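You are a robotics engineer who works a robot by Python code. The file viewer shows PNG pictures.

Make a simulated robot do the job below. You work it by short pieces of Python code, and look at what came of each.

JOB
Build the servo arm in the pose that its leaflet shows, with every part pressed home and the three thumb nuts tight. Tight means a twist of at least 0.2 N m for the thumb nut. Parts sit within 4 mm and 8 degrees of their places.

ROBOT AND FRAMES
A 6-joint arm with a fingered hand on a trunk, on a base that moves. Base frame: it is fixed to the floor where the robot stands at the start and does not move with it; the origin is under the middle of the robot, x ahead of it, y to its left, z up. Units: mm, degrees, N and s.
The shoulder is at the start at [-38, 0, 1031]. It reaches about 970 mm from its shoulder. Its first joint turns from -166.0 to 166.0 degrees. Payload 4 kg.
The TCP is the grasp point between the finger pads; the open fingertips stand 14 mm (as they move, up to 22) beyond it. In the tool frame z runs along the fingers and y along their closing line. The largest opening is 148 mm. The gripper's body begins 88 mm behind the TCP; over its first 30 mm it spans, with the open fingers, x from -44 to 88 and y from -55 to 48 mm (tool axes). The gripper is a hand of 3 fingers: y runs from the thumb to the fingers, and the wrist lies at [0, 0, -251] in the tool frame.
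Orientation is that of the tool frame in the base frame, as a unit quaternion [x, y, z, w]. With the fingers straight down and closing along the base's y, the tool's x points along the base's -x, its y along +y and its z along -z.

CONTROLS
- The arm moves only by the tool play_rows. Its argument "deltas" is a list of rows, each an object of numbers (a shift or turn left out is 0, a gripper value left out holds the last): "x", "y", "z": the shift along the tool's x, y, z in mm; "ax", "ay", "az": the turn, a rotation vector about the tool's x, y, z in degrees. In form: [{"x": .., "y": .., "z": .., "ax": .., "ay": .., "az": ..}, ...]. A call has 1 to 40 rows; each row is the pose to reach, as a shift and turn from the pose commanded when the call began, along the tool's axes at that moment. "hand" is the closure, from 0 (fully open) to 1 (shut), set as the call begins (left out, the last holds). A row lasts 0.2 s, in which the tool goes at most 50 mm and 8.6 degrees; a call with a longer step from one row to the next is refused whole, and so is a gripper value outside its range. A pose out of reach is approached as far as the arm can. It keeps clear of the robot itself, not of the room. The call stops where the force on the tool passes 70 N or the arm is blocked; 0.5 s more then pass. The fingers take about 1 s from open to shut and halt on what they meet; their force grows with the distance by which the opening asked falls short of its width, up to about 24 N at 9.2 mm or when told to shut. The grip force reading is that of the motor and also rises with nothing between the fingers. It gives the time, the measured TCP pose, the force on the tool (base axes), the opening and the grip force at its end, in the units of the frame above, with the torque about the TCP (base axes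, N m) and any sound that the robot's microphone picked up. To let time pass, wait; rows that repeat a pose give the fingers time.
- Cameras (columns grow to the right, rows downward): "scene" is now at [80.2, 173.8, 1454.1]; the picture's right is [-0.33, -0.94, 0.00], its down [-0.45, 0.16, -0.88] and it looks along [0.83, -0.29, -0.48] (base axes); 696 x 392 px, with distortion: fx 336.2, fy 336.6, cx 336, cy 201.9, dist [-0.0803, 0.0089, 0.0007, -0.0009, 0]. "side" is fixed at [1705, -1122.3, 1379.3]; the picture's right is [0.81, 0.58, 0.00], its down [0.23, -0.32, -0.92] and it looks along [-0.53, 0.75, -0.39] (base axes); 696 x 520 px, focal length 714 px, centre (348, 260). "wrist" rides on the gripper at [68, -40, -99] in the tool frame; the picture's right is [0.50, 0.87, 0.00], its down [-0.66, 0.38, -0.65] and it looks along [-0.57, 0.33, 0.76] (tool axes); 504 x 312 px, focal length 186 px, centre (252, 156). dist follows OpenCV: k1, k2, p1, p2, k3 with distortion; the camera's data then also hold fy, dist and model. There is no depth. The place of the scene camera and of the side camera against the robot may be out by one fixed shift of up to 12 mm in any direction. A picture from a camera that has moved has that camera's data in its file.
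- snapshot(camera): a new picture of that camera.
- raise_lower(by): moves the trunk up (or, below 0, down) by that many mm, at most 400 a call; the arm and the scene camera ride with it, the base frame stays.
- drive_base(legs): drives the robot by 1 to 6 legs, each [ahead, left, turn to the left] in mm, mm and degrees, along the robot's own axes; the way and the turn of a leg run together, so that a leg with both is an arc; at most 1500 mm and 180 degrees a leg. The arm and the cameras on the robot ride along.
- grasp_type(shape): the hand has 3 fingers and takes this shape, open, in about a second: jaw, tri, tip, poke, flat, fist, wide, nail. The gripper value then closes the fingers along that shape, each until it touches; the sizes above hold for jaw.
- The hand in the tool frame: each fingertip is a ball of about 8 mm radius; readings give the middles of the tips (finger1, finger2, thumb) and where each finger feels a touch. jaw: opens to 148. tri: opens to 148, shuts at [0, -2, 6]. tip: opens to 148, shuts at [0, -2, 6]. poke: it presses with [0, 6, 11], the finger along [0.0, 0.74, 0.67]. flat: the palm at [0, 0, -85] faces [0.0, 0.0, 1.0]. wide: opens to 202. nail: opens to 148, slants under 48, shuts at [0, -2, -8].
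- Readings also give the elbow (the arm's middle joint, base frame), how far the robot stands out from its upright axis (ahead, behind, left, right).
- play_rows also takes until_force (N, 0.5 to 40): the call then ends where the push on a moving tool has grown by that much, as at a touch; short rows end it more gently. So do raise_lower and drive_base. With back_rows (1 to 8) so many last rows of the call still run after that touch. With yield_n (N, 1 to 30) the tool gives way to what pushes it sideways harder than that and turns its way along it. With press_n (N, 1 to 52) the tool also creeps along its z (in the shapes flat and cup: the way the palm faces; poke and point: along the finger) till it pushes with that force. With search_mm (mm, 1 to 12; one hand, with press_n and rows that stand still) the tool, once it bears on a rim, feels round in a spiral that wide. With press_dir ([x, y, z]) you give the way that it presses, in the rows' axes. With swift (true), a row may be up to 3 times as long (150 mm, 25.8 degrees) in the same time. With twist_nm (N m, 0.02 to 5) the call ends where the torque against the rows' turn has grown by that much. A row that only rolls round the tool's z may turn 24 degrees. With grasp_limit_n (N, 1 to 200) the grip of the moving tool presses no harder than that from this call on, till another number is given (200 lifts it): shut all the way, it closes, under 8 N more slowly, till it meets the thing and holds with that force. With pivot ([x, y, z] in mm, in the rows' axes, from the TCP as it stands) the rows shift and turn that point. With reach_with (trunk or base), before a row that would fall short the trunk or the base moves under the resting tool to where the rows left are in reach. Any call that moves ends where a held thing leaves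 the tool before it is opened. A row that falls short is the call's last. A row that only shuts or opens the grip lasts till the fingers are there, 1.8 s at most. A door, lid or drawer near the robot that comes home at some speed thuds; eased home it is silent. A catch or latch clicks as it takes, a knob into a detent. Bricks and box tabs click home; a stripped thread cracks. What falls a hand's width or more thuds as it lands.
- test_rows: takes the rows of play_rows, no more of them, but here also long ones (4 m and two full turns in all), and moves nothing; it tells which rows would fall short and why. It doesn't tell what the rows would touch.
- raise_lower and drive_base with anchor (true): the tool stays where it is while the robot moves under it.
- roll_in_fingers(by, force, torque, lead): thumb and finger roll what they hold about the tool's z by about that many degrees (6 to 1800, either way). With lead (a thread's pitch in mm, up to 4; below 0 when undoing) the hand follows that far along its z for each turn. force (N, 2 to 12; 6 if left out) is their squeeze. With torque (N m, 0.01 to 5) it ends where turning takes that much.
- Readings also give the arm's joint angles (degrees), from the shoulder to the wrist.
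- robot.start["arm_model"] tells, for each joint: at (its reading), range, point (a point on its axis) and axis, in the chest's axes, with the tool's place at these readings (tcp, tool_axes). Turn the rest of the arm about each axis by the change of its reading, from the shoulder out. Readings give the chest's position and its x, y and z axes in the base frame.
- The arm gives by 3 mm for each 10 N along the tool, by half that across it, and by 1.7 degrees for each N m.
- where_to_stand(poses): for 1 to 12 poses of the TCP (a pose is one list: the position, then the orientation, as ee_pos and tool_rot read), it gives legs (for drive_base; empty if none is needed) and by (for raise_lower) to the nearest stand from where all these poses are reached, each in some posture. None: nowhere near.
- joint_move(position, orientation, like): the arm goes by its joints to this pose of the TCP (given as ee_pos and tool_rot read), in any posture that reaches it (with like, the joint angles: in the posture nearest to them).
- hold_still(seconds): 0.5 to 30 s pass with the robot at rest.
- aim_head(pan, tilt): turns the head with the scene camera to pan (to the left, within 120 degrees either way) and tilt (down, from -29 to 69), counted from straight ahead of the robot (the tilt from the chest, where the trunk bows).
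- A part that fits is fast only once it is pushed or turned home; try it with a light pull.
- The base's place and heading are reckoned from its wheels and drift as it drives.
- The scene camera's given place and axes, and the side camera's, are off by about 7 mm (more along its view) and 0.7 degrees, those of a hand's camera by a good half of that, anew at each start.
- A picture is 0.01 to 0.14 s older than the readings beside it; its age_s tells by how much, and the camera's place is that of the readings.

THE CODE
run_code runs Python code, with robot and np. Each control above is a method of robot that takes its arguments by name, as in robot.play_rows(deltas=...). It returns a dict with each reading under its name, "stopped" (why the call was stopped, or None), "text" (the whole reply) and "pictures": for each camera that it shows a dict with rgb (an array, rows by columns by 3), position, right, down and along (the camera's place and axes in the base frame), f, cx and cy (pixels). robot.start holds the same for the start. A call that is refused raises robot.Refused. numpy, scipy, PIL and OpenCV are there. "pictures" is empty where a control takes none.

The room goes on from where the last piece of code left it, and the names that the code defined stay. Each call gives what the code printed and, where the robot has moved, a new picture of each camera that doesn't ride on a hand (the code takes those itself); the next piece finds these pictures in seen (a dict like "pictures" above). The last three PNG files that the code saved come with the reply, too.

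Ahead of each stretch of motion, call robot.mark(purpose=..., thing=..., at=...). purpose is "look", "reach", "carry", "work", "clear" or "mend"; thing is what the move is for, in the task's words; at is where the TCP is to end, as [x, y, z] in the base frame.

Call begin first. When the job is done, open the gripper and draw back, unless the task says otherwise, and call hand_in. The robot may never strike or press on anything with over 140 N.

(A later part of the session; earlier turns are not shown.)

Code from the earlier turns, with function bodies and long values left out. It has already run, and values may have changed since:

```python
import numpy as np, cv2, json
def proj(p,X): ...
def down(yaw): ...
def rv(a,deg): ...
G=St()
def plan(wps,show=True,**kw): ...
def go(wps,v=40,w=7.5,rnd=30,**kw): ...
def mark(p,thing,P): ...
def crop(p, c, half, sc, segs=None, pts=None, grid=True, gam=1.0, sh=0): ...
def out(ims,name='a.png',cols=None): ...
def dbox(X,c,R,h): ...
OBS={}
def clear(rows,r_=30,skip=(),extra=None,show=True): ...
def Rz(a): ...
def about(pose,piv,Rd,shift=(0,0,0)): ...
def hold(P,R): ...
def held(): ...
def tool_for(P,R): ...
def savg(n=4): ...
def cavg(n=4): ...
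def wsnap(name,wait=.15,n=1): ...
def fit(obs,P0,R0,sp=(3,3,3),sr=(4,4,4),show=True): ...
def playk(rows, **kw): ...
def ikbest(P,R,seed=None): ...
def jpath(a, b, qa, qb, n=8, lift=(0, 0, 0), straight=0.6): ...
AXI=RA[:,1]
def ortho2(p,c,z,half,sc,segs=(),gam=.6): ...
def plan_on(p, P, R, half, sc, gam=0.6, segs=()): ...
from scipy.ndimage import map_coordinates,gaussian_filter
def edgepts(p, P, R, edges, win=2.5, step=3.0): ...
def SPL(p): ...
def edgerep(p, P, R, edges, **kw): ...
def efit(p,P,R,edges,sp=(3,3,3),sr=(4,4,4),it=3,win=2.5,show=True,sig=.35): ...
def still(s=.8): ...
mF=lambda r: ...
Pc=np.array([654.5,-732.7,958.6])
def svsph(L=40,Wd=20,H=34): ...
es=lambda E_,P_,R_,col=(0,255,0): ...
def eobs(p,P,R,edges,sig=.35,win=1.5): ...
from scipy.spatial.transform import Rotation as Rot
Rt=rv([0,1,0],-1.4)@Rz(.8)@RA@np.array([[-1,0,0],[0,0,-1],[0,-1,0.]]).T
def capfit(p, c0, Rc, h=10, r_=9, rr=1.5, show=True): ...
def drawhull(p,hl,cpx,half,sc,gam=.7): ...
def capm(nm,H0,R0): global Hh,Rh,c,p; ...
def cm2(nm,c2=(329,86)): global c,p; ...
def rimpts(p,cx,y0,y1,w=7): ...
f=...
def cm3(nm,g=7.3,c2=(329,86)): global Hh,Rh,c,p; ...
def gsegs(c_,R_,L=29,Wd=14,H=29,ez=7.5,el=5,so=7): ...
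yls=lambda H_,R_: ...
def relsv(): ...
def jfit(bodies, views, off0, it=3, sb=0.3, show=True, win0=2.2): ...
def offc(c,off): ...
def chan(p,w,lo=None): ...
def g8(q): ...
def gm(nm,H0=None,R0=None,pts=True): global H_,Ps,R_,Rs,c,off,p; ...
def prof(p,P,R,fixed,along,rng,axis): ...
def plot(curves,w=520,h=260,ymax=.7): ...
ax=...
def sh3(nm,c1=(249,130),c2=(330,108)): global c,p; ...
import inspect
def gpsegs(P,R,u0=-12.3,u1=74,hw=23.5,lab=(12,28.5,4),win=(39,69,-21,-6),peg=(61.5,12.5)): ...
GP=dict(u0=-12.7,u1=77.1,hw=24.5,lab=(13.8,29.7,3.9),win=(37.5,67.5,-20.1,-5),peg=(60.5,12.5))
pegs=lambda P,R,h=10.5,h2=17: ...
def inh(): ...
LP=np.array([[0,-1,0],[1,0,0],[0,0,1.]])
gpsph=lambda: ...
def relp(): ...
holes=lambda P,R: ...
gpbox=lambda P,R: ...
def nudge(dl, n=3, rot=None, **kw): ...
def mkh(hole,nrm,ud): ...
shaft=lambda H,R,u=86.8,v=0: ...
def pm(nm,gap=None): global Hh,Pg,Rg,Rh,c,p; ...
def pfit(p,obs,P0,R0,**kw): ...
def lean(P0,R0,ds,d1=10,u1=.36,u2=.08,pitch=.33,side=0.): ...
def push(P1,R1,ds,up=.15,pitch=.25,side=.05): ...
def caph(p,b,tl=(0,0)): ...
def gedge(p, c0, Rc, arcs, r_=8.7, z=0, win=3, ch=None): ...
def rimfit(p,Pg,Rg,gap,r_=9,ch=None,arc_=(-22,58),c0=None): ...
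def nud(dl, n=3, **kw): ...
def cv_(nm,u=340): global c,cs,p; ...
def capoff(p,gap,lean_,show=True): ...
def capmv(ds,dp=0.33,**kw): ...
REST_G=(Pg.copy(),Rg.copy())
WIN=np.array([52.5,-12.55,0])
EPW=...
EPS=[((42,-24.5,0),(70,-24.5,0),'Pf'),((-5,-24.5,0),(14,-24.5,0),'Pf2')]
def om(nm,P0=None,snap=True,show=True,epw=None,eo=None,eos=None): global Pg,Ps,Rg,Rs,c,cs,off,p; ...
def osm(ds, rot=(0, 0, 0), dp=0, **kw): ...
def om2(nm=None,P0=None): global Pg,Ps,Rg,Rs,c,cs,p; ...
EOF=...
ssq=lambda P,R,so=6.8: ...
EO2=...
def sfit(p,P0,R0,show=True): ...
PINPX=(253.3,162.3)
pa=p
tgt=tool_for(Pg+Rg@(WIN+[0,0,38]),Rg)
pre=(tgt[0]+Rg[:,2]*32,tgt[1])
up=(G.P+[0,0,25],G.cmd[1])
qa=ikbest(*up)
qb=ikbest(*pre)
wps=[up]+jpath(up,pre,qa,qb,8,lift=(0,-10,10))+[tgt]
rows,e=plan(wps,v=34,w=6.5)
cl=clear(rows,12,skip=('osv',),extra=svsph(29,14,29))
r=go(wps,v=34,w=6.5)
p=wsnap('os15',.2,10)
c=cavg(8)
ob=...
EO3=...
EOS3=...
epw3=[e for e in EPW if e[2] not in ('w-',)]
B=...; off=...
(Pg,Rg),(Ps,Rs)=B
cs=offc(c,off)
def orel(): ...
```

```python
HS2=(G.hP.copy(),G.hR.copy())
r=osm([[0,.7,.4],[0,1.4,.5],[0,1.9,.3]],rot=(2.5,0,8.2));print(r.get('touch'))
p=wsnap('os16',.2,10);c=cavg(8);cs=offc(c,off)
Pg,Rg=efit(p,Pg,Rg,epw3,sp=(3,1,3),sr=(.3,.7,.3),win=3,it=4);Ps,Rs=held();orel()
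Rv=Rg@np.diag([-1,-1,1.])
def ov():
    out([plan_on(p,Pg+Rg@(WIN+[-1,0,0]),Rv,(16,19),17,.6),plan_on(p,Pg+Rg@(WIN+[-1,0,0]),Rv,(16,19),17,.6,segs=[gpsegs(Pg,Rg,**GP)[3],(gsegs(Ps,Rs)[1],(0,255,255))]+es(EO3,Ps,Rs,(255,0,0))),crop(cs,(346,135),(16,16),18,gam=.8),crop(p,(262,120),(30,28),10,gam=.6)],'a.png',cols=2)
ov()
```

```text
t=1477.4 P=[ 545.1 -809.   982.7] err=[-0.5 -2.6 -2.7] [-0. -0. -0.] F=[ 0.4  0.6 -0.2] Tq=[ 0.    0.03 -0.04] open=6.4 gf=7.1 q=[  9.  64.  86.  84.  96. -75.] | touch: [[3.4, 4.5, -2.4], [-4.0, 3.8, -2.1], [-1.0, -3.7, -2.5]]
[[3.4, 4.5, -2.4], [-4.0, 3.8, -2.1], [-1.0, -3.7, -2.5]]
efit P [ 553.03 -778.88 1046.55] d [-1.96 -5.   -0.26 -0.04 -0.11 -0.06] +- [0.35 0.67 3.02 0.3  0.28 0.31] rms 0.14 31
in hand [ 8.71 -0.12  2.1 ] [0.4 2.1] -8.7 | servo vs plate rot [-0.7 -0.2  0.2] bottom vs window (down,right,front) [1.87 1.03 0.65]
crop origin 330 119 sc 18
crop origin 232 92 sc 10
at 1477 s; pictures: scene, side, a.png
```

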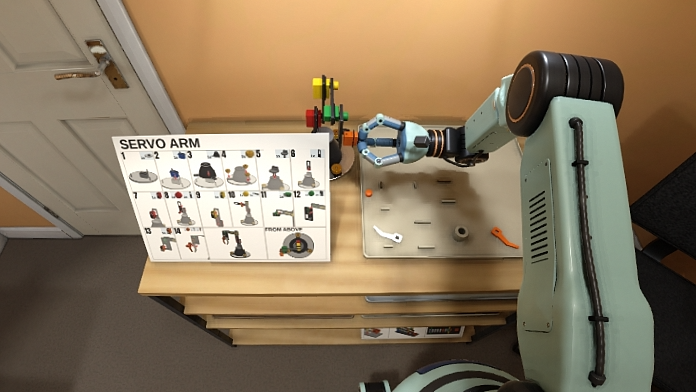

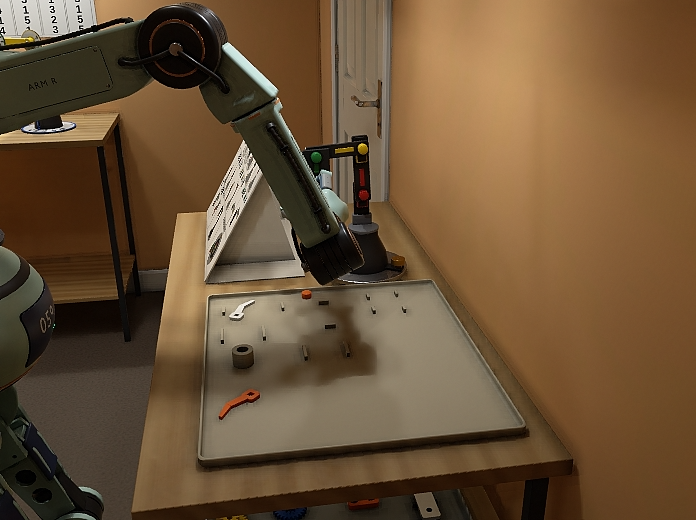

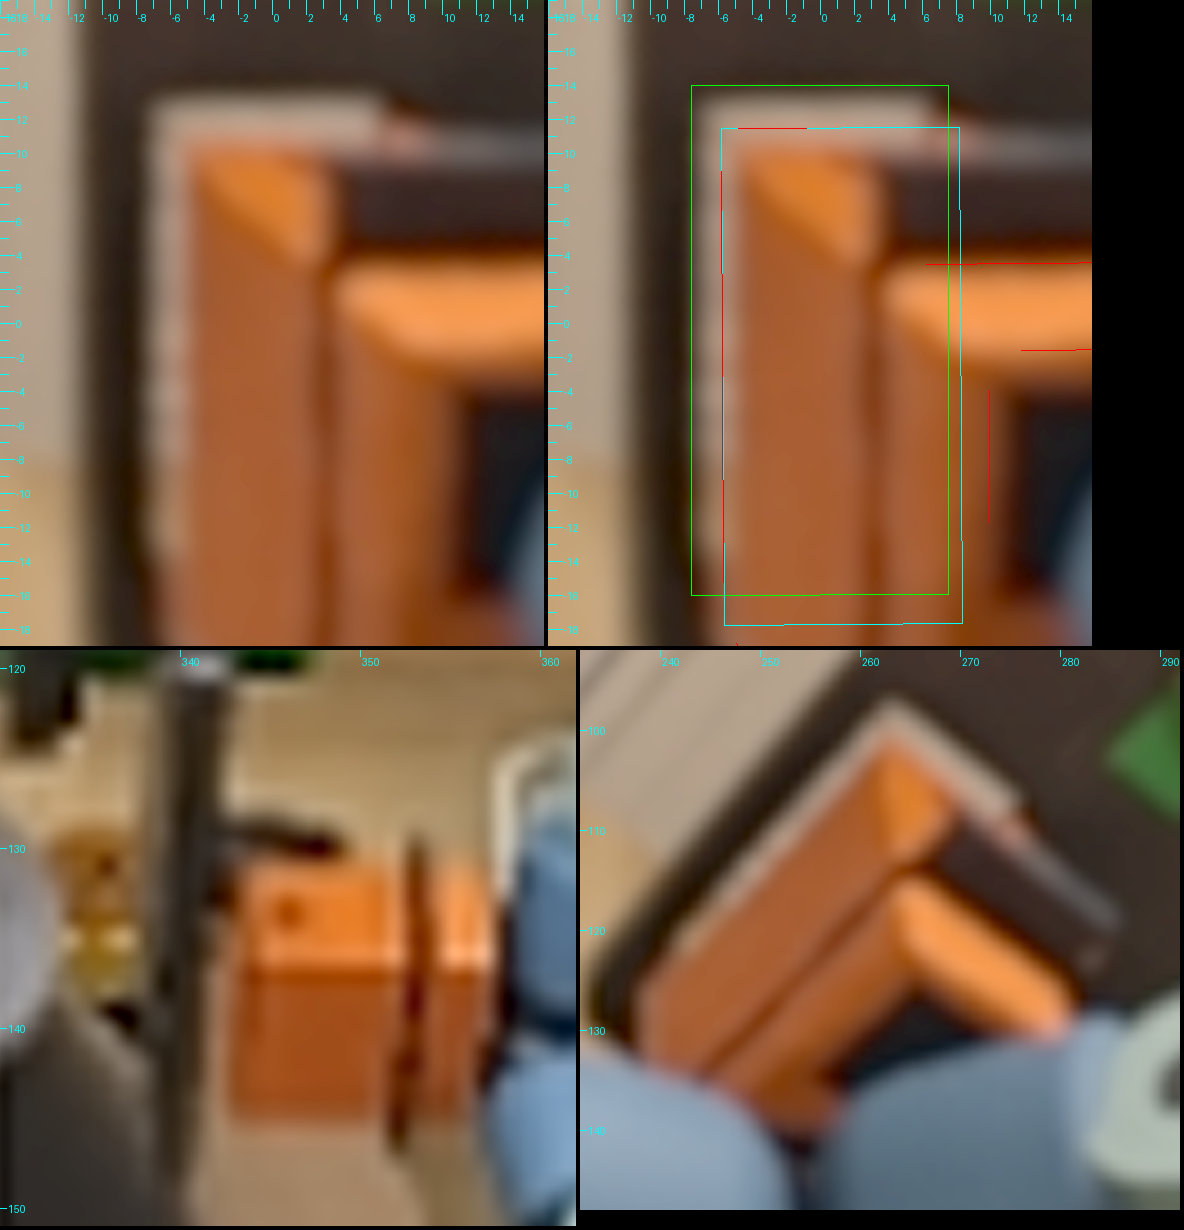

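```python
Pg,Rg=efit(p,Pg+Rg@[.9,.6,0]+AXI*2,Rg,EPW,sp=(3,1,3),sr=(.3,.7,.3),win=2.5,it=4)
def och(p):
    q=dict(p);a=p['rgb'].astype(float);g=np.clip((a[...,0]-a[...,2])*1.5,0,255);q['rgb']=np.dstack([g,g,g]).astype('u1');q.pop('spl',None);return q
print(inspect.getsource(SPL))
def line(p,X0,X1,n=60): 
    uv=proj(p,np.linspace(X0,X1,n));return np.stack([map_coordinates(p['rgb'][...,k].astype(float),[uv[:,1],uv[:,0]],order=3) for k in range(3)],1)
def strips(p):
    o={}
    for nm,A,Bv,sp_ in (('top',lambda t:[33,t,0],lambda t:[44,t,0],(-16,-14.5,-13)),('leftU',lambda t:[t,-23,0],lambda t:[t,-14,0],(44,46,48,50)),('leftL',lambda t:[t,-23,0],lambda t:[t,-14,0],(56,58,60,62))):
        pr=np.mean([line(p,Pg+Rg@A(t),Pg+Rg@Bv(t),111) for t in sp_],0);ax=0 if nm=='top' else 1;x=np.linspace(A(0)[ax],Bv(0)[ax],111)
        o[nm]=(x,pr)
    return o
S_=strips(p)
import matplotlib;matplotlib.use('Agg');import matplotlib.pyplot as plt
f,ax=plt.subplots(1,4,figsize=(15,4.5))
for a,(k,(x,pr)) in zip(ax,S_.items()):
    for j,cl in enumerate('rgb'):a.plot(x,pr[:,j],cl)
    a.set_title(k);a.grid()
vv=np.arange(125,151)
for j,cl in enumerate('rgb'):ax[3].plot(vv,c['rgb'][125:151,347:351,j].mean(1),cl+'.-')
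ax[3].grid();f.savefig('a.png')
print('cam in plate',(Rg.T@(p['position']-Pg)).round(1))
Pc=Pg+Rg@(WIN+[0,0,32])
print('centred servo in scene',proj(c,[Pc+Rg@m for m in ([-14.5,7,-18],[-14.5,-7,-18],[14.5,-7,-18])]).round(2),'cap',proj(c,[Pg+Rg@[0,0,6]]).round(2),'corner',proj(c,[Pg+Rg@[-11.6,-23.6,-2.5]]).round(2))
print(c['rgb'][108:124,344:347].mean(1).round().T)
```

```text
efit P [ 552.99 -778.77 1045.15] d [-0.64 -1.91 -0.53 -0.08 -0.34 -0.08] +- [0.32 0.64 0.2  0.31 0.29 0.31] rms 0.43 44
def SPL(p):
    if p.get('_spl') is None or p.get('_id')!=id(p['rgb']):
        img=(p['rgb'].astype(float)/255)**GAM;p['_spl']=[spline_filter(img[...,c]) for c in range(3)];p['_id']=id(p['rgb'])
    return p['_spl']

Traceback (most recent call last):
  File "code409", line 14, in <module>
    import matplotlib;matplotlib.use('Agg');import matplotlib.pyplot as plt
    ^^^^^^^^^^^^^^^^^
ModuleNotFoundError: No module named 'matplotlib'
at 1477 s; pictures: none, as the robot has not moved
```

```python
for k,(x,pr) in S_.items():
    print(k);print(' '.join('%.1f:%d/%d'%(a,b[0],b[2]) for a,b in zip(x[::4],pr[::4])))
print('scene',[(v,int(c['rgb'][v,347:351,0].mean()),int(c['rgb'][v,347:351,1].mean()),int(c['rgb'][v,347:351,2].mean())) for v in range(128,149)])
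print('cam in plate',(Rg.T@(p['position']-Pg)).round(1))
Pc=Pg+Rg@(WIN+[0,0,32])
print('centred servo in scene',proj(c,[Pc+Rg@m for m in ([-14.5,7,-18],[-14.5,-7,-18],[14.5,-7,-18])]).round(2),'cap',proj(c,[Pg+Rg@[0,0,6]]).round(2),'corner',proj(c,[Pg+Rg@[-11.6,-23.6,-2.5]]).round(2))
print([(v,c['rgb'][v,344:347].mean(0).round().astype(int).tolist()) for v in range(109,123)])
edgerep(p,Pg,Rg,EPW,win=2,step=1.2)
```

```text
top
33.0:25/13 33.4:25/13 33.8:24/13 34.2:23/12 34.6:22/11 35.0:21/10 35.4:20/7 35.8:22/7 36.2:34/15 36.6:56/31 37.0:85/53 37.4:114/73 37.8:137/86 38.2:153/89 38.6:163/84 39.0:169/73 39.4:173/58 39.8:175/43 40.2:178/31 40.6:182/23 41.0:185/19 41.4:186/17 41.8:184/15 42.2:180/14 42.6:175/13 43.0:168/12 43.4:161/11 43.8:153/10
leftU
-23.0:27/10 -22.7:21/7 -22.3:17/6 -22.0:14/5 -21.7:12/4 -21.4:12/3 -21.0:13/3 -20.7:20/6 -20.4:32/15 -20.1:50/28 -19.7:72/43 -19.4:93/57 -19.1:112/68 -18.7:124/73 -18.4:131/72 -18.1:131/64 -17.8:128/52 -17.4:123/39 -17.1:119/28 -16.8:118/20 -16.5:119/16 -16.1:122/14 -15.8:124/13 -15.5:126/13 -15.1:128/12 -14.8:130/12 -14.5:132/12 -14.2:134/13
leftL
-23.0:29/9 -22.7:22/6 -22.3:17/4 -22.0:13/2 -21.7:11/1 -21.4:11/0 -21.0:15/0 -20.7:23/3 -20.4:36/10 -20.1:54/21 -19.7:74/33 -19.4:93/43 -19.1:110/52 -18.7:122/55 -18.4:128/54 -18.1:130/48 -17.8:128/39 -17.4:125/31 -17.1:123/24 -16.8:123/21 -16.5:124/19 -16.1:126/19 -15.8:128/19 -15.5:129/19 -15.1:129/18 -14.8:130/18 -14.5:129/18 -14.2:129/18
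scene [(128, 168, 139, 98), (129, 120, 92, 59), (130, 88, 46, 23), (131, 163, 89, 37), (132, 215, 112, 43), (133, 217, 102, 27), (134, 217, 99, 24), (135, 223, 106, 31), (136, 219, 109, 41), (137, 152, 54, 0), (138, 149, 58, 11), (139, 146, 58, 14), (140, 144, 58, 15), (141, 144, 58, 16), (142, 144, 58, 15), (143, 142, 57, 15), (144, 135, 57, 16), (145, 138, 74, 37), (146, 156, 108, 75), (147, 151, 114, 82), (148, 149, 115, 83)]
cam in plate [  0.1 -64.4 132.1]
centred servo in scene [[351.21 137.3 ]
 [351.39 142.44]
 [350.58 151.08]] cap [[348.33 122.82]] corner [[344.59 127.62]]
[(109, [174, 129, 81]), (110, [165, 132, 80]), (111, [146, 145, 84]), (112, [111, 158, 85]), (113, [81, 161, 85]), (114, [91, 179, 107]), (115, [89, 172, 106]), (116, [57, 136, 73]), (117, [39, 111, 52]), (118, [27, 82, 34]), (119, [9, 40, 4]), (120, [11, 15, 0]), (121, [134, 115, 82]), (122, [138, 108, 70])]
s- -24.57(0.06,46) | w0 37.42(0.05,12) | w- -19.33(0.07,14) | lab1 29.85(0.04,5) | lab- -3.87(0.23,15) | lab+ 3.95(0.08,15)
at 1477 s; pictures: none, as the robot has not moved
```

```python
r=osm([[-.6,.7,-.6],[-.7,.8,-1.5],[-.7,.8,-2.4],[-.7,.8,-3.3],[-.8,.8,-4.2],[-.9,.8,-5.1]],rot=(0,0,.5));print(r.get('touch'))
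def om3(nm,dP=(0,0,0),cu=344):
    global p,c,cs,Pg,Rg,Ps,Rs
    p=wsnap(nm,.2,10);c=cavg(8);Ps,Rs=held()
    best=None
    for g in dP:
        P0=Ps-Rs[:,2]*29-Rg@(WIN+[0,0,g]);P1,R1=efit(p,P0,Rg,epw3,sp=(3,1,3),sr=(.3,.7,.3),win=2.5,it=3,show=False);sc_=sum(x[2] for x in edgepts(p,P1,R1,epw3,win=1.0))
        if best is None or sc_>best[0]:best=(sc_,P1,R1)
    Pg,Rg=best[1:];orel()
    out([plan_on(p,Pg+Rg@(WIN+[-1,0,0]),Rg@np.diag([-1,-1,1.]),(16,19),15,.6,segs=[gpsegs(Pg,Rg,**GP)[3]]),crop(c,(cu,134),(16,18),16,gam=.8),crop(p,(265,120),(32,30),9,gam=.6)],'a.png',cols=3)
om3('os17',(0,-2))
```

```text
t=1478.9 P=[ 545.5 -801.9  984.7] err=[-1.  -0.5 -1.8] [-0.1  0.1 -0. ] F=[ 0.5 -0.8 -0.1] Tq=[-0.02 -0.02 -0.01] open=6.4 gf=7.0 q=[  9.  64.  86.  84.  96. -75.] | touch: [[4.1, 3.9, -2.7], [-3.9, 3.5, -1.4], [-1.9, -3.9, -2.7]]
[[4.1, 3.9, -2.7], [-3.9, 3.5, -1.4], [-1.9, -3.9, -2.7]]
in hand [ 8.71 -0.12  2.1 ] [0.4 2.1] -8.7 | servo vs plate rot [-0.9 -0.2  0.9] bottom vs window (down,right,front) [ 0.04  1.95 -3.56]
crop origin 328 116 sc 16
crop origin 233 90 sc 9
at 1479 s; pictures: scene, side, a.png
```

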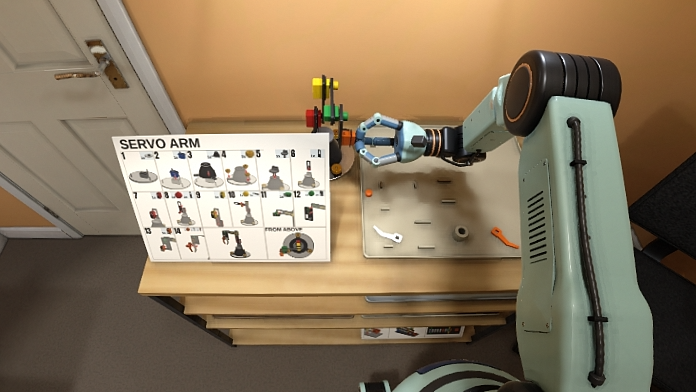

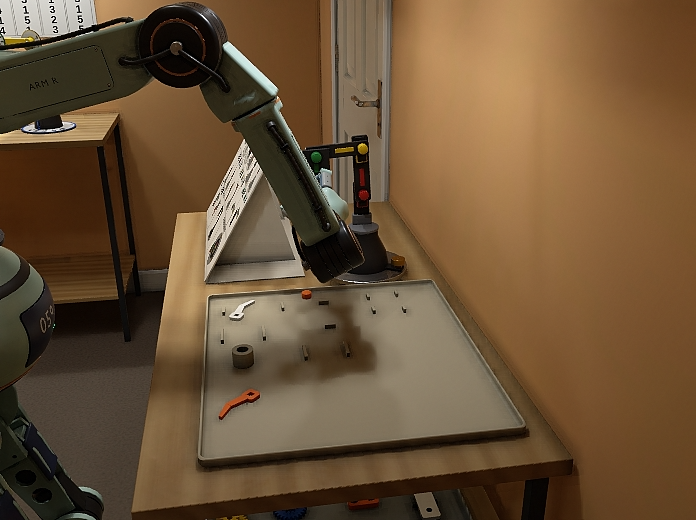

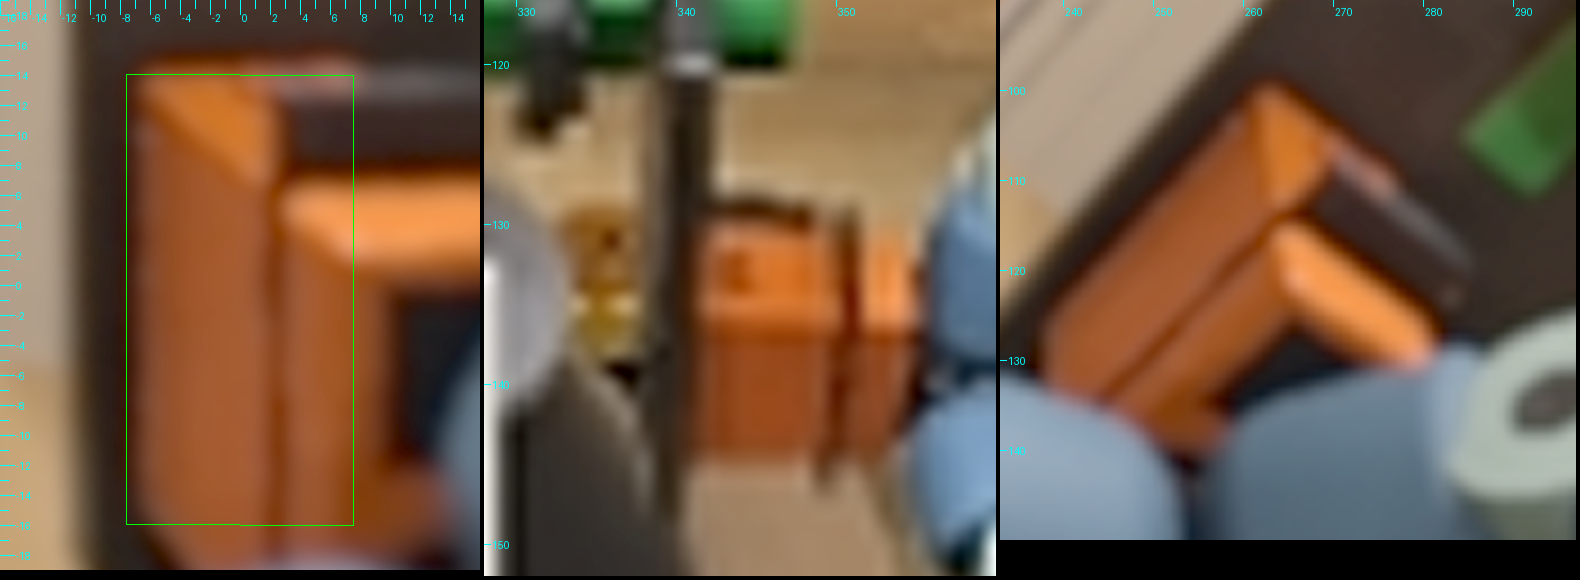

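```python
r=osm([[-.05*k,0,-1.2*k] for k in range(1,7)]);print(r.get('touch'))
om3('os18',(-4,-6.5,-9),342)
```

```text
t=1480.5 P=[ 547.5 -795.8  984.7] err=[ 0.9 -1.6 -2.2] [-0.1  0.1 -0. ] F=[ 0.2 -0.9 -0.1] Tq=[0.   0.   0.04] open=6.4 gf=6.2 q=[  8.  63.  86.  85.  95. -75.] | touch: [[4.9, 4.0, -2.6], [-3.7, 2.8, -2.7], [-2.4, -4.6, -3.2]]
[[4.9, 4.0, -2.6], [-3.7, 2.8, -2.7], [-2.4, -4.6, -3.2]]
in hand [ 8.71 -0.12  2.1 ] [0.4 2.1] -8.7 | servo vs plate rot [-1.  -0.2  0.6] bottom vs window (down,right,front) [ -0.28   2.03 -10.56]
crop origin 326 116 sc 16
crop origin 233 90 sc 9
at 1481 s; pictures: scene, side, a.png
```

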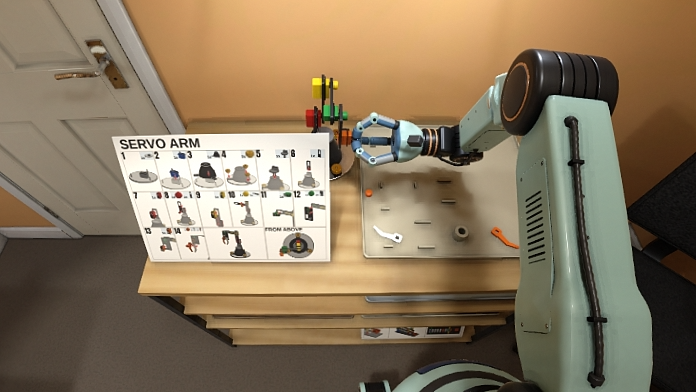

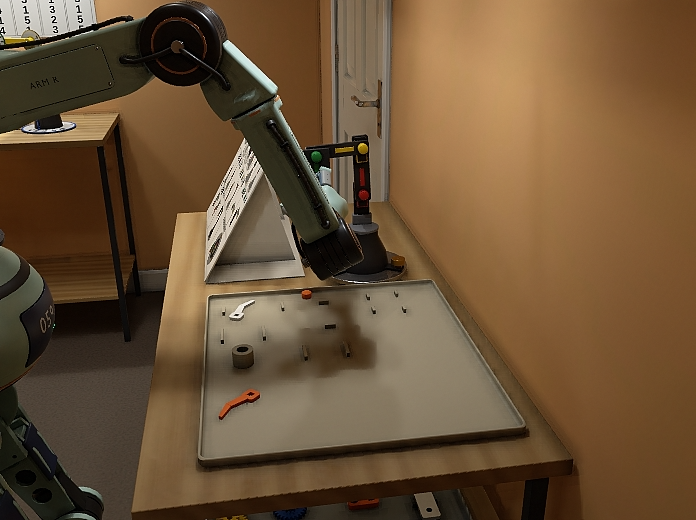

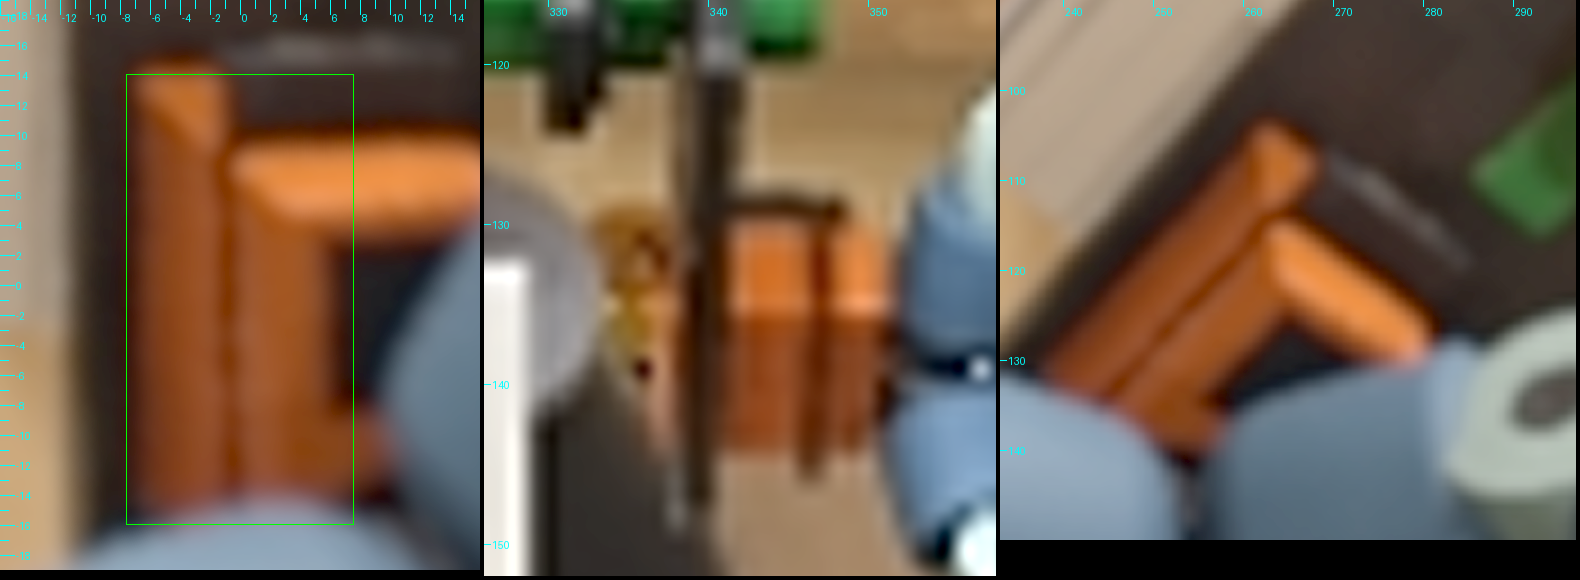

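```python
r=osm([[-.07*k,0,-1.5*k] for k in range(1,9)]+[[-.56,0,-12]]*2);print(mF(r),r.get('touch'))
om3('os19',(-16,-18.5,-21),340)
```

```text
t=1482.6 P=[ 546.9 -783.5  985.7] err=[ 0.2 -1.3 -2. ] [-0.1  0.1  0.1] F=[ 0.6  0.6 -0.4] Tq=[-0.01  0.03  0.  ] open=6.4 gf=6.8 q=[  7.  63.  86.  86.  95. -75.] | mean force: [-0.46, -0.15, -0.09] | touch: [[3.9, 3.6, -3.4], [-4.0, 3.4, -2.6], [-2.5, -5.6, -2.1]]
[-0.43  0.22 -0.09] [[3.9, 3.6, -3.4], [-4.0, 3.4, -2.6], [-2.5, -5.6, -2.1]]
in hand [ 8.71 -0.12  2.1 ] [0.4 2.1] -8.7 | servo vs plate rot [-1.1 -0.2  0.7] bottom vs window (down,right,front) [ -0.13   2.52 -21.74]
crop origin 324 116 sc 16
crop origin 233 90 sc 9
at 1483 s; pictures: scene, side, a.png
```

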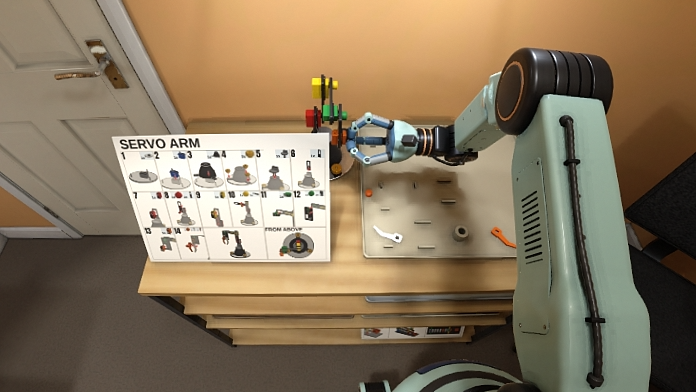

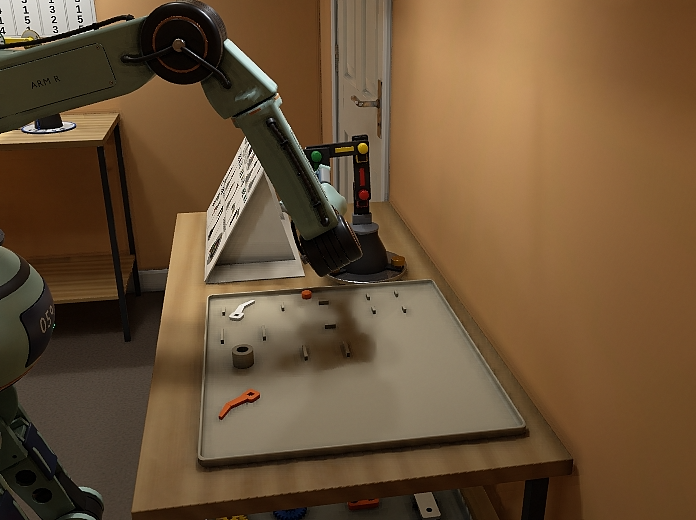

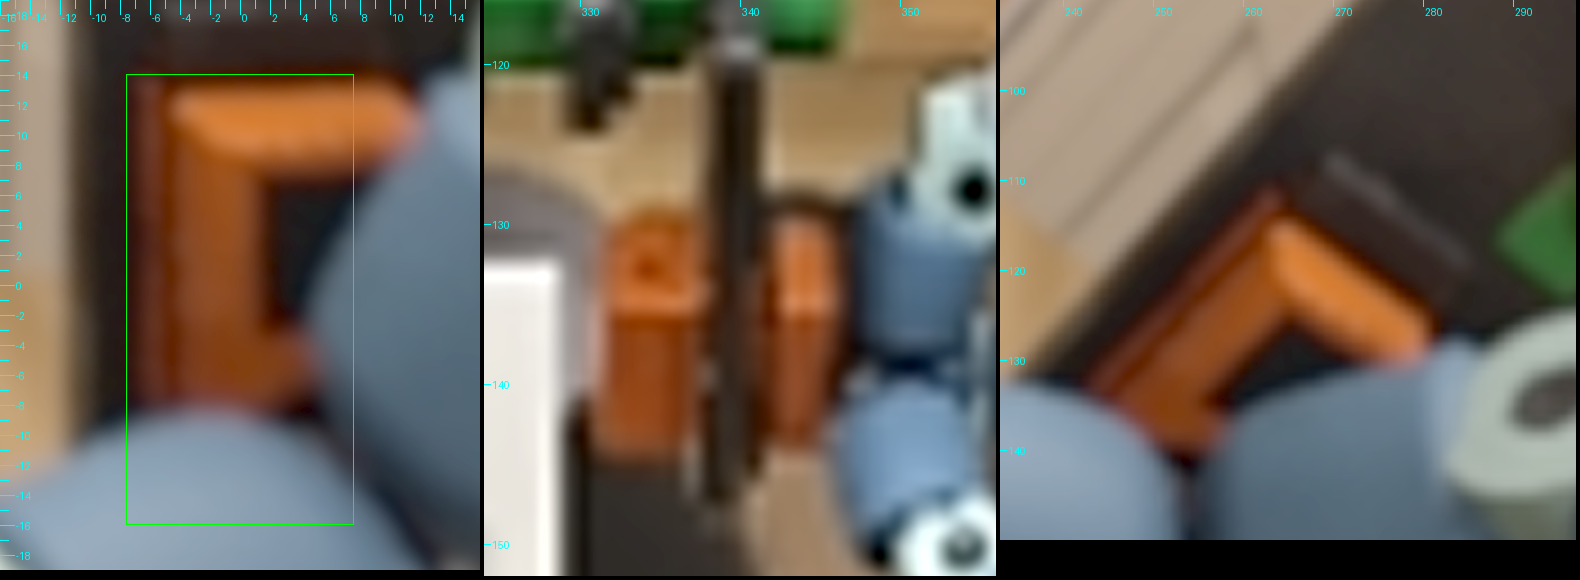

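```python
def om_(ds,dp=.4,**kw):
    P0,R0=G.cmd;Q=REST_G[1];piv=P0+R0[:,2]*12
    return playk([about((P0,R0),piv,rv([1,0,0],dp*d[2]),Q@np.array(d,float)) for d in ds],**kw)
r=om_([[-.4,-.1,-1.2],[-.9,-.2,-2.4],[-1.4,-.2,-3.6],[-1.8,-.2,-4.8],[-2.0,-.2,-6],[-2.2,-.2,-7.2]]+[[-2.3,-.2,-8.2]]*3);print(mF(r),r.get('touch'))
```

```text
t=1484.7 P=[ 546.2 -777.3  987.8] err=[-0.2 -3.2 -3.1] [ 0.2 -0.1 -0.2] F=[-1.5 -2.5  1.5] Tq=[ 0.04  0.04 -0.01] open=5.8 gf=10.2 q=[  6.  61.  88.  85.  92. -75.] | mean force: [1.23, -2.53, 0.95] | touch: [[4.4, 3.9, -1.9], [-3.8, 3.2, -1.5], [-3.0, -4.9, -3.4]] | heard: snap
[-0.93 -2.65  0.95] [[4.4, 3.9, -1.9], [-3.8, 3.2, -1.5], [-3.0, -4.9, -3.4]]
at 1485 s; pictures: scene, side
```

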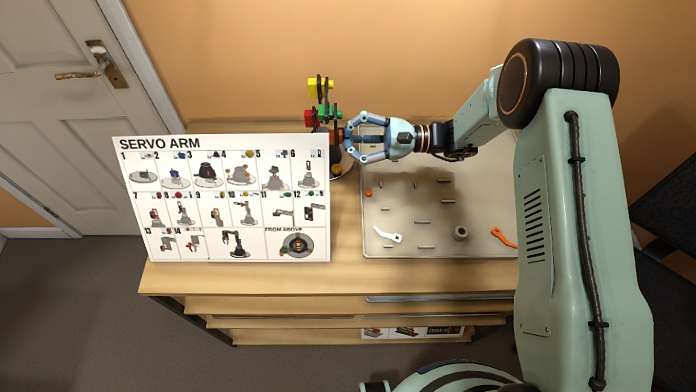

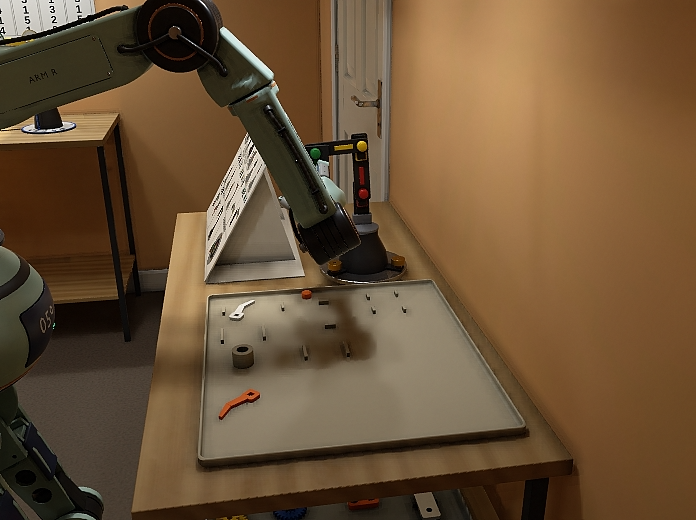

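```python
mark('clear','orange servo',G.cmd[0]-AXI*45)
r=om_([[.2,-.1,1.5],[.5,-.1,3.2],[1.0,0,4.8],[1.6,0,6.2]])
r=om_([[.2,0,.5],[.7,0,1.8],[1.3,0,3.5],[1.6,0,7],[1.6,0,14],[1.6,0,25],[1.6,0,38]],dp=.05,hand=1-41/148)
p=wsnap('os20',.2,10);c=cavg(10);s=savg(6)
out([crop(p,(265,115),(50,50),8,gam=.55),crop(c,(340,128),(20,28),14,gam=.8)],'a.png')
```

```text
t=1485.9 P=[ 546.5 -783.   987.1] err=[ 0.  -2.7 -1.5] [ 0.3 -0.1 -0.1] F=[-0.4 -0.1 -0.4] Tq=[0.01 0.02 0.  ] open=5.8 gf=7.2 q=[  7.  62.  87.  86.  94. -76.] | touch: [[5.0, 4.3, -1.9], [-4.3, 2.4, -1.9], [-2.4, -4.8, -3.2]]
t=1488.6 P=[ 547.  -820.1  984.3] err=[ 0.9 -1.9 -1.5] [ 0.1 -0.  -0.4] F=[ 1.1 -0.9 -0.4] Tq=[ 0.01 -0.02  0.  ] open=40.1 gf=0.3 q=[ 10.  64.  84.  84.  98. -75.]
crop origin 215 65 sc 8
crop origin 320 100 sc 14
at 1489 s; pictures: scene, side, a.png
```

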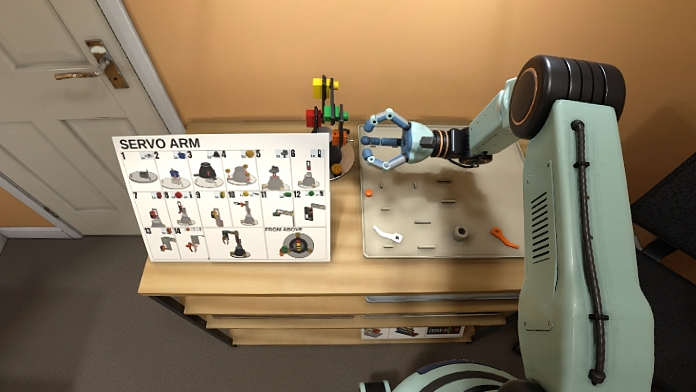

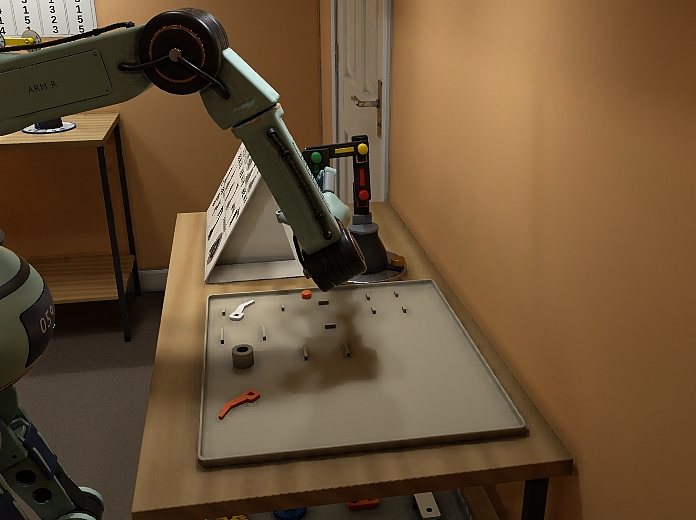

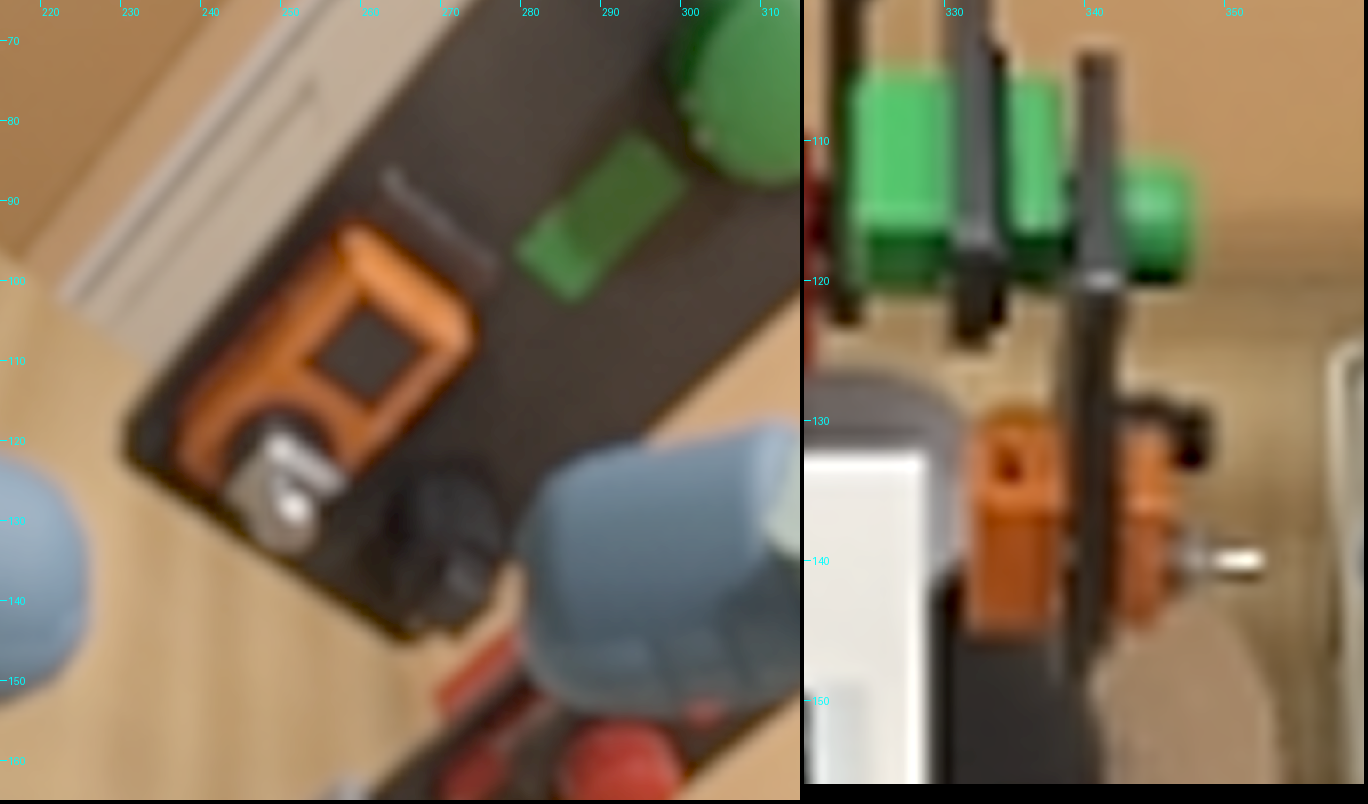

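```python
EPB=[((14,-24.5,0),(70,-24.5,0),'s-'),((77.1,-20,0),(77.1,-16,0),'u1'),((77.1,-4,0),(77.1,12,0),'u1'),((12,24.5,0),(36,24.5,0),'s+'),((29.7,-2.5,.5),(29.7,2.5,.5),'lab1'),((13.8,-2.5,.5),(13.8,2.5,.5),'lab0'),((16,-3.95,.5),(28,-3.95,.5),'lab-'),((16,3.95,.5),(28,3.95,.5),'lab+')]
Pg,Rg=fit([(p,np.array(m,float),u,v,.6) for m,u,v in [((13.8,-3.9,.5),294,81.7),((13.8,3.9,.5),301,87.7),((29.7,-3.9,.5),279.5,96.5),((29.7,3.9,.5),286.7,102.7),((76,-23.5,0),230.5,121),((59.3,-12.55,23),251,130)]],*REST_G,sp=(3,1.5,3),sr=(1,2,1))
Pg,Rg=efit(p,Pg,Rg,EPB,sp=(2,1,2),sr=(.7,1.5,.7),win=2,it=3);print(np.degrees(Rot.from_matrix(Rg@(Rt@LP).T).as_rotvec()).round(1),G.P-G.cmd[0])
Ps,Rs=efit(p,Pg+Rg@(WIN+[0,0,9.3]),Rg,EOF[:4]+EOF[6:],sp=(1,1,.3),sr=(.3,.3,.5),win=2);print('servo in plate',(Rg.T@(Ps-Pg)).round(2))
REST_G=(Pg.copy(),Rg.copy());SHO=np.array([59.3,-12.55,0])
out([crop(p,(258,120),(30,30),14,gam=.55,segs=gpsegs(Pg,Rg,**GP)+ssq(Ps,Rs)+pegs(Pg,Rg,11,17.5))],'a.png')
OBS.pop('osv',None);OBS['osv2']=(lambda c_,R_:(lambda X:dbox(X,c_,R_,np.array([14.5,7,14.5]))))(Ps-Rs[:,2]*14.5,Rs)
OBS['opin']=(lambda c_,R_:(lambda X:dbox(X,c_,R_,np.array([3.5,3.5,7.3]))))(Ps+Rs@[6.8,0,7.2],Rs)
tgt=(np.array([404,-1150,842.]),down(-45));pre=(tgt[0]+[12,10,40],tgt[1])
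qb=ikbest(*pre);print(qb.round())
wps=jpath(G.cmd,pre,G.q,qb,8,lift=(0,-15,10))+[tgt]
rows,e=plan(wps);cl=clear(rows,28)
assert min(v[0] for v in cl.values())>10
mark('reach','orange finger',[405,-1150,805])
r=go(wps);print(r['fingertips'])
p=wsnap('of0',.2,10)
out([ortho2(p,(392,-1165),808.6,(48,45),10,gam=.7)],'b.png')
```

```text
fit P [ 557.3 -771.  1044.8] d [ 1.1 -0.2  1.   0.9 -0.8 -0.1] +- [0.6 1.  0.3 0.9 0.7 0.9] res [0.2 0.5 0.8 0.6 0.9 0.7]
efit P [ 555.17 -775.18 1045.23] d [-2.16 -4.18  0.44  0.75  0.81 -0.28] +- [0.39 0.88 0.21 0.57 0.3  0.57] rms 0.31 57
[ 2.9 -0.6 -2.5] [ 0.85 -1.91 -1.54]
efit P [ 545.63 -782.08  992.16] d [ 1.22 -0.42  0.24 -0.06 -0.02 -0.02] +- [0.38 0.86 0.29 0.31 0.29 0.49] rms 0.32 17
servo in plate [ 52.29 -11.31   9.69]
crop origin 228 90 sc 14
[ 22.  36.   0. 114.   4.  26.  18.]
n 18 maxerr 0.04 qmin [ 11.  36.  86.   5.  21. -72.] qmax [ 24.  63. 115.  81.  96.  17.] end [ 24.  41. 115.   5.  21.  15.] maxstep [2. 2. 4. 5. 9. 7.]
n 18 maxerr 0.04 qmin [ 11.  36.  86.   5.  21. -72.] qmax [ 24.  63. 115.  81.  96.  17.] end [ 24.  41. 115.   5.  21.  15.] maxstep [2. 2. 4. 5. 9. 7.]
{'table': (40.3, 17, 9), 'stand': (40.8, 17, 28), 'peg': (43.6, 0, 20), 'gsv': (49.5, 0, 7), 'gpl': (57.2, 0, 9), 'gcap': (51.8, 0, 7), 'osv2': (44.3, 0, 9), 'opin': (35.6, 0, 9)}
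t=1492.6 P=[  403.1 -1151.5   838.3] err=[-0.9 -1.5 -3.7] [ 0.1 -0.2  0.2] F=[-0.2 -0.5  0.4] Tq=[-0.01  0.    0.02] open=40.3 gf=0.0 q=[ 24.  41. 114.   6.  20.  14.]
[[24.9, 13.8, -7.8], [-23.7, 14.6, -8.5], [0.9, -28.9, -7.8]]
at 1493 s; pictures: scene, side, a.png, b.png
```

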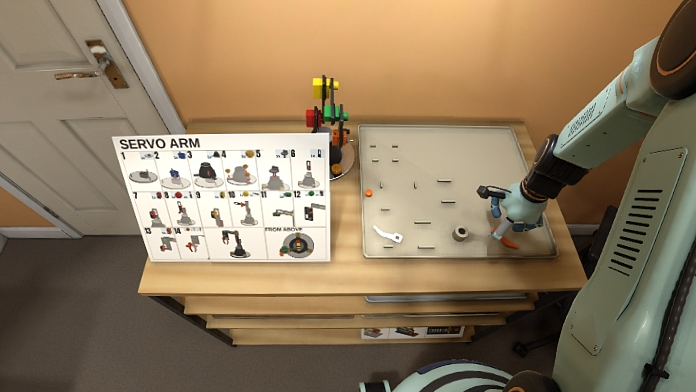

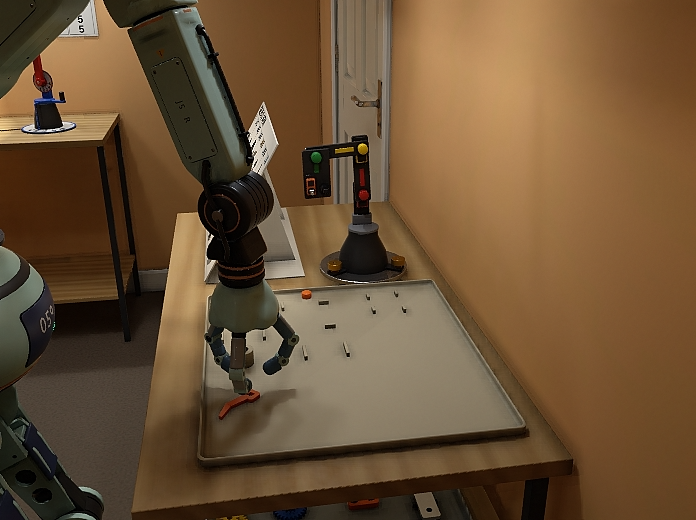

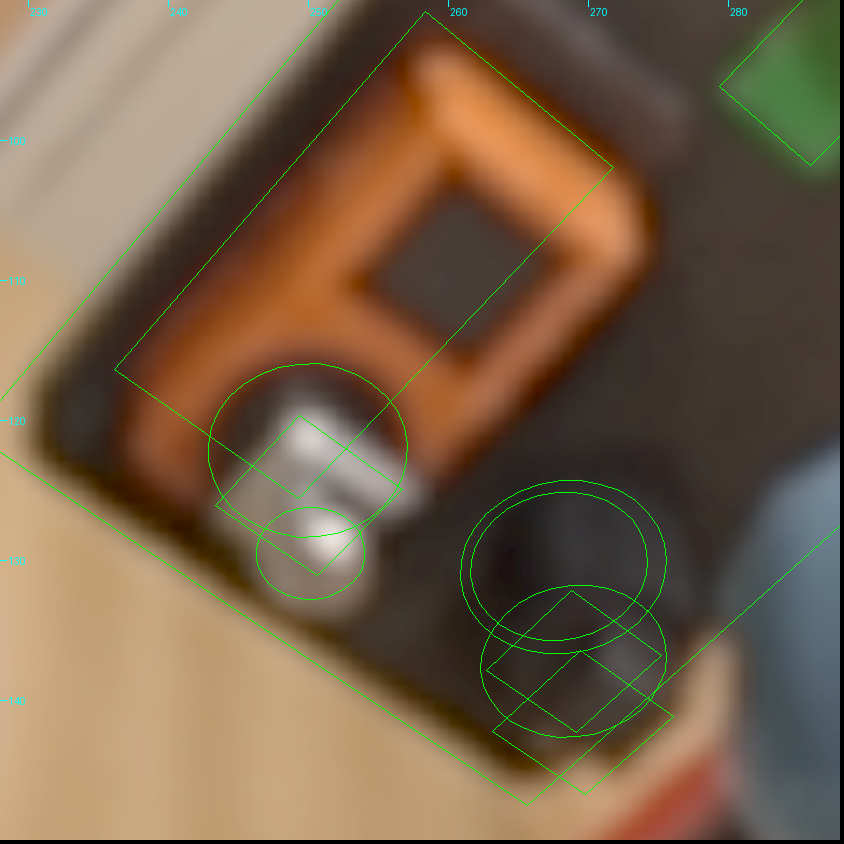

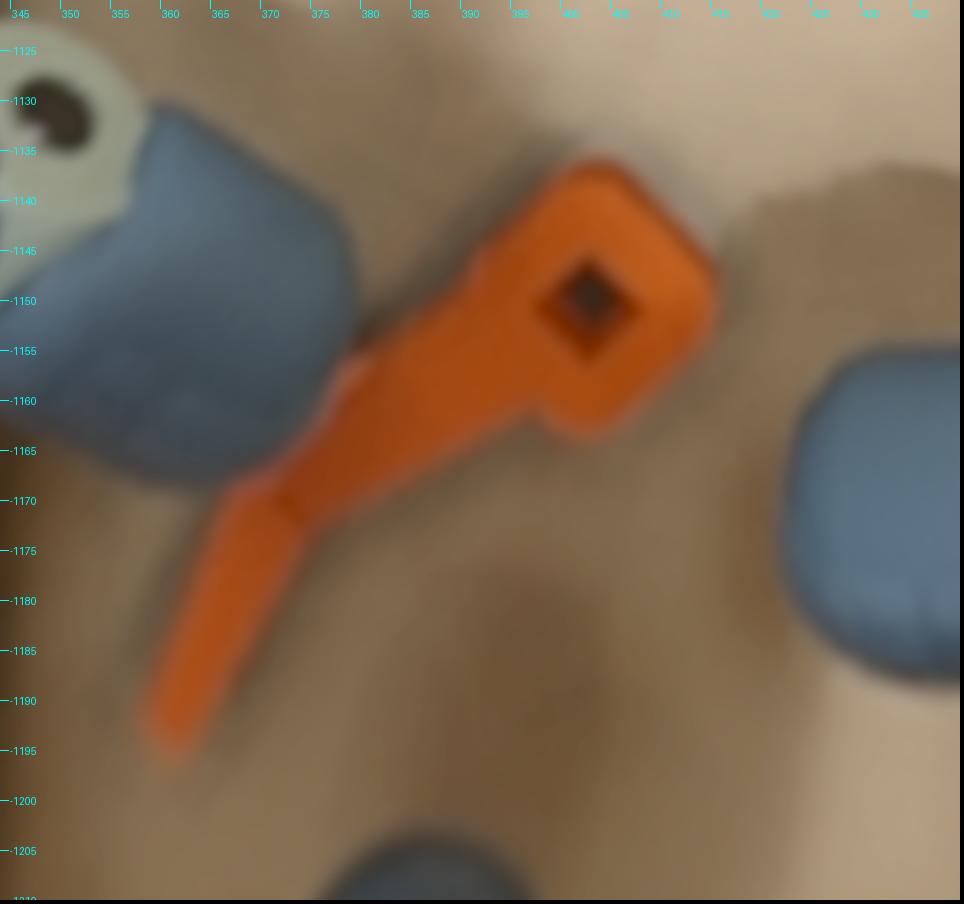

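```python
Pf=np.array([402.9,-1151,808.8]);Rf=Rz(226)
def fsegs(P,R,m=1,z=0,hw=10.5):
    t=np.radians(np.arange(0,91,15));rr=4.5;cs_=hw-rr
    head=np.vstack([np.c_[sx*cs_+rr*np.cos(t+a),sy*cs_+rr*np.sin(t+a)] for sx,sy,a in ((1,1,0),(-1,1,np.pi/2),(-1,-1,np.pi),(1,-1,1.5*np.pi))])
    o=np.vstack([[[10.5,2.7]],head[:21],[[9,-10.3],[36,-14.3],[61,-1.5],[59.5,2],[35.5,-6],[10.5,2.7]]])
    X=lambda o,z:np.array([P+R@[a,m*b,z] for a,b in o])
    return [X(o,z),X([(-4.2,-4.2),(4.2,-4.2),(4.2,4.2),(-4.2,4.2),(-4.2,-4.2)],z)]
EF=lambda th=4.5:[((-10.5,-5,-th),(-10.5,5,-th),'topb'),((-5,10.5,0),(5,10.5,0),'r'),((-5,-10.5,-th),(5,-10.5,-th),'lb'),((4.2,-2.5,0),(4.2,2.5,0),'h1'),((-4.2,-2.5,0),(-4.2,2.5,0),'h0'),((-2.5,4.2,0),(2.5,4.2,0),'h+'),((-2.5,-4.2,0),(2.5,-4.2,0),'h-'),((14,1.5,0),(33,-5.1,0),'bar+')]
edgerep(p,Pf,Rf,EF(),win=2,step=1.2);print(Rf.T@(p['position']-Pf))
Rv=Rf@np.diag([-1,-1,1.])
out([plan_on(p,Pf+Rf@[25,0,0],Rv,(22,42),11,.7),plan_on(p,Pf+Rf@[25,0,0],Rv,(22,42),11,.7,segs=fsegs(Pf,Rf))],'a.png')
```

```text
topb -8.95(0.06,6) | r 10.23(0.07,10) | lb -9.83(0.27,10) | h1 3.92(0.00,5) | h0 -4.33(0.04,6) | h+ 3.68(0.11,5) | h- -4.45(0.10,5) | bar+ -1.28(1.78,17)
[-69.45 -41.04 130.68]
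at 1493 s; pictures: a.png
```

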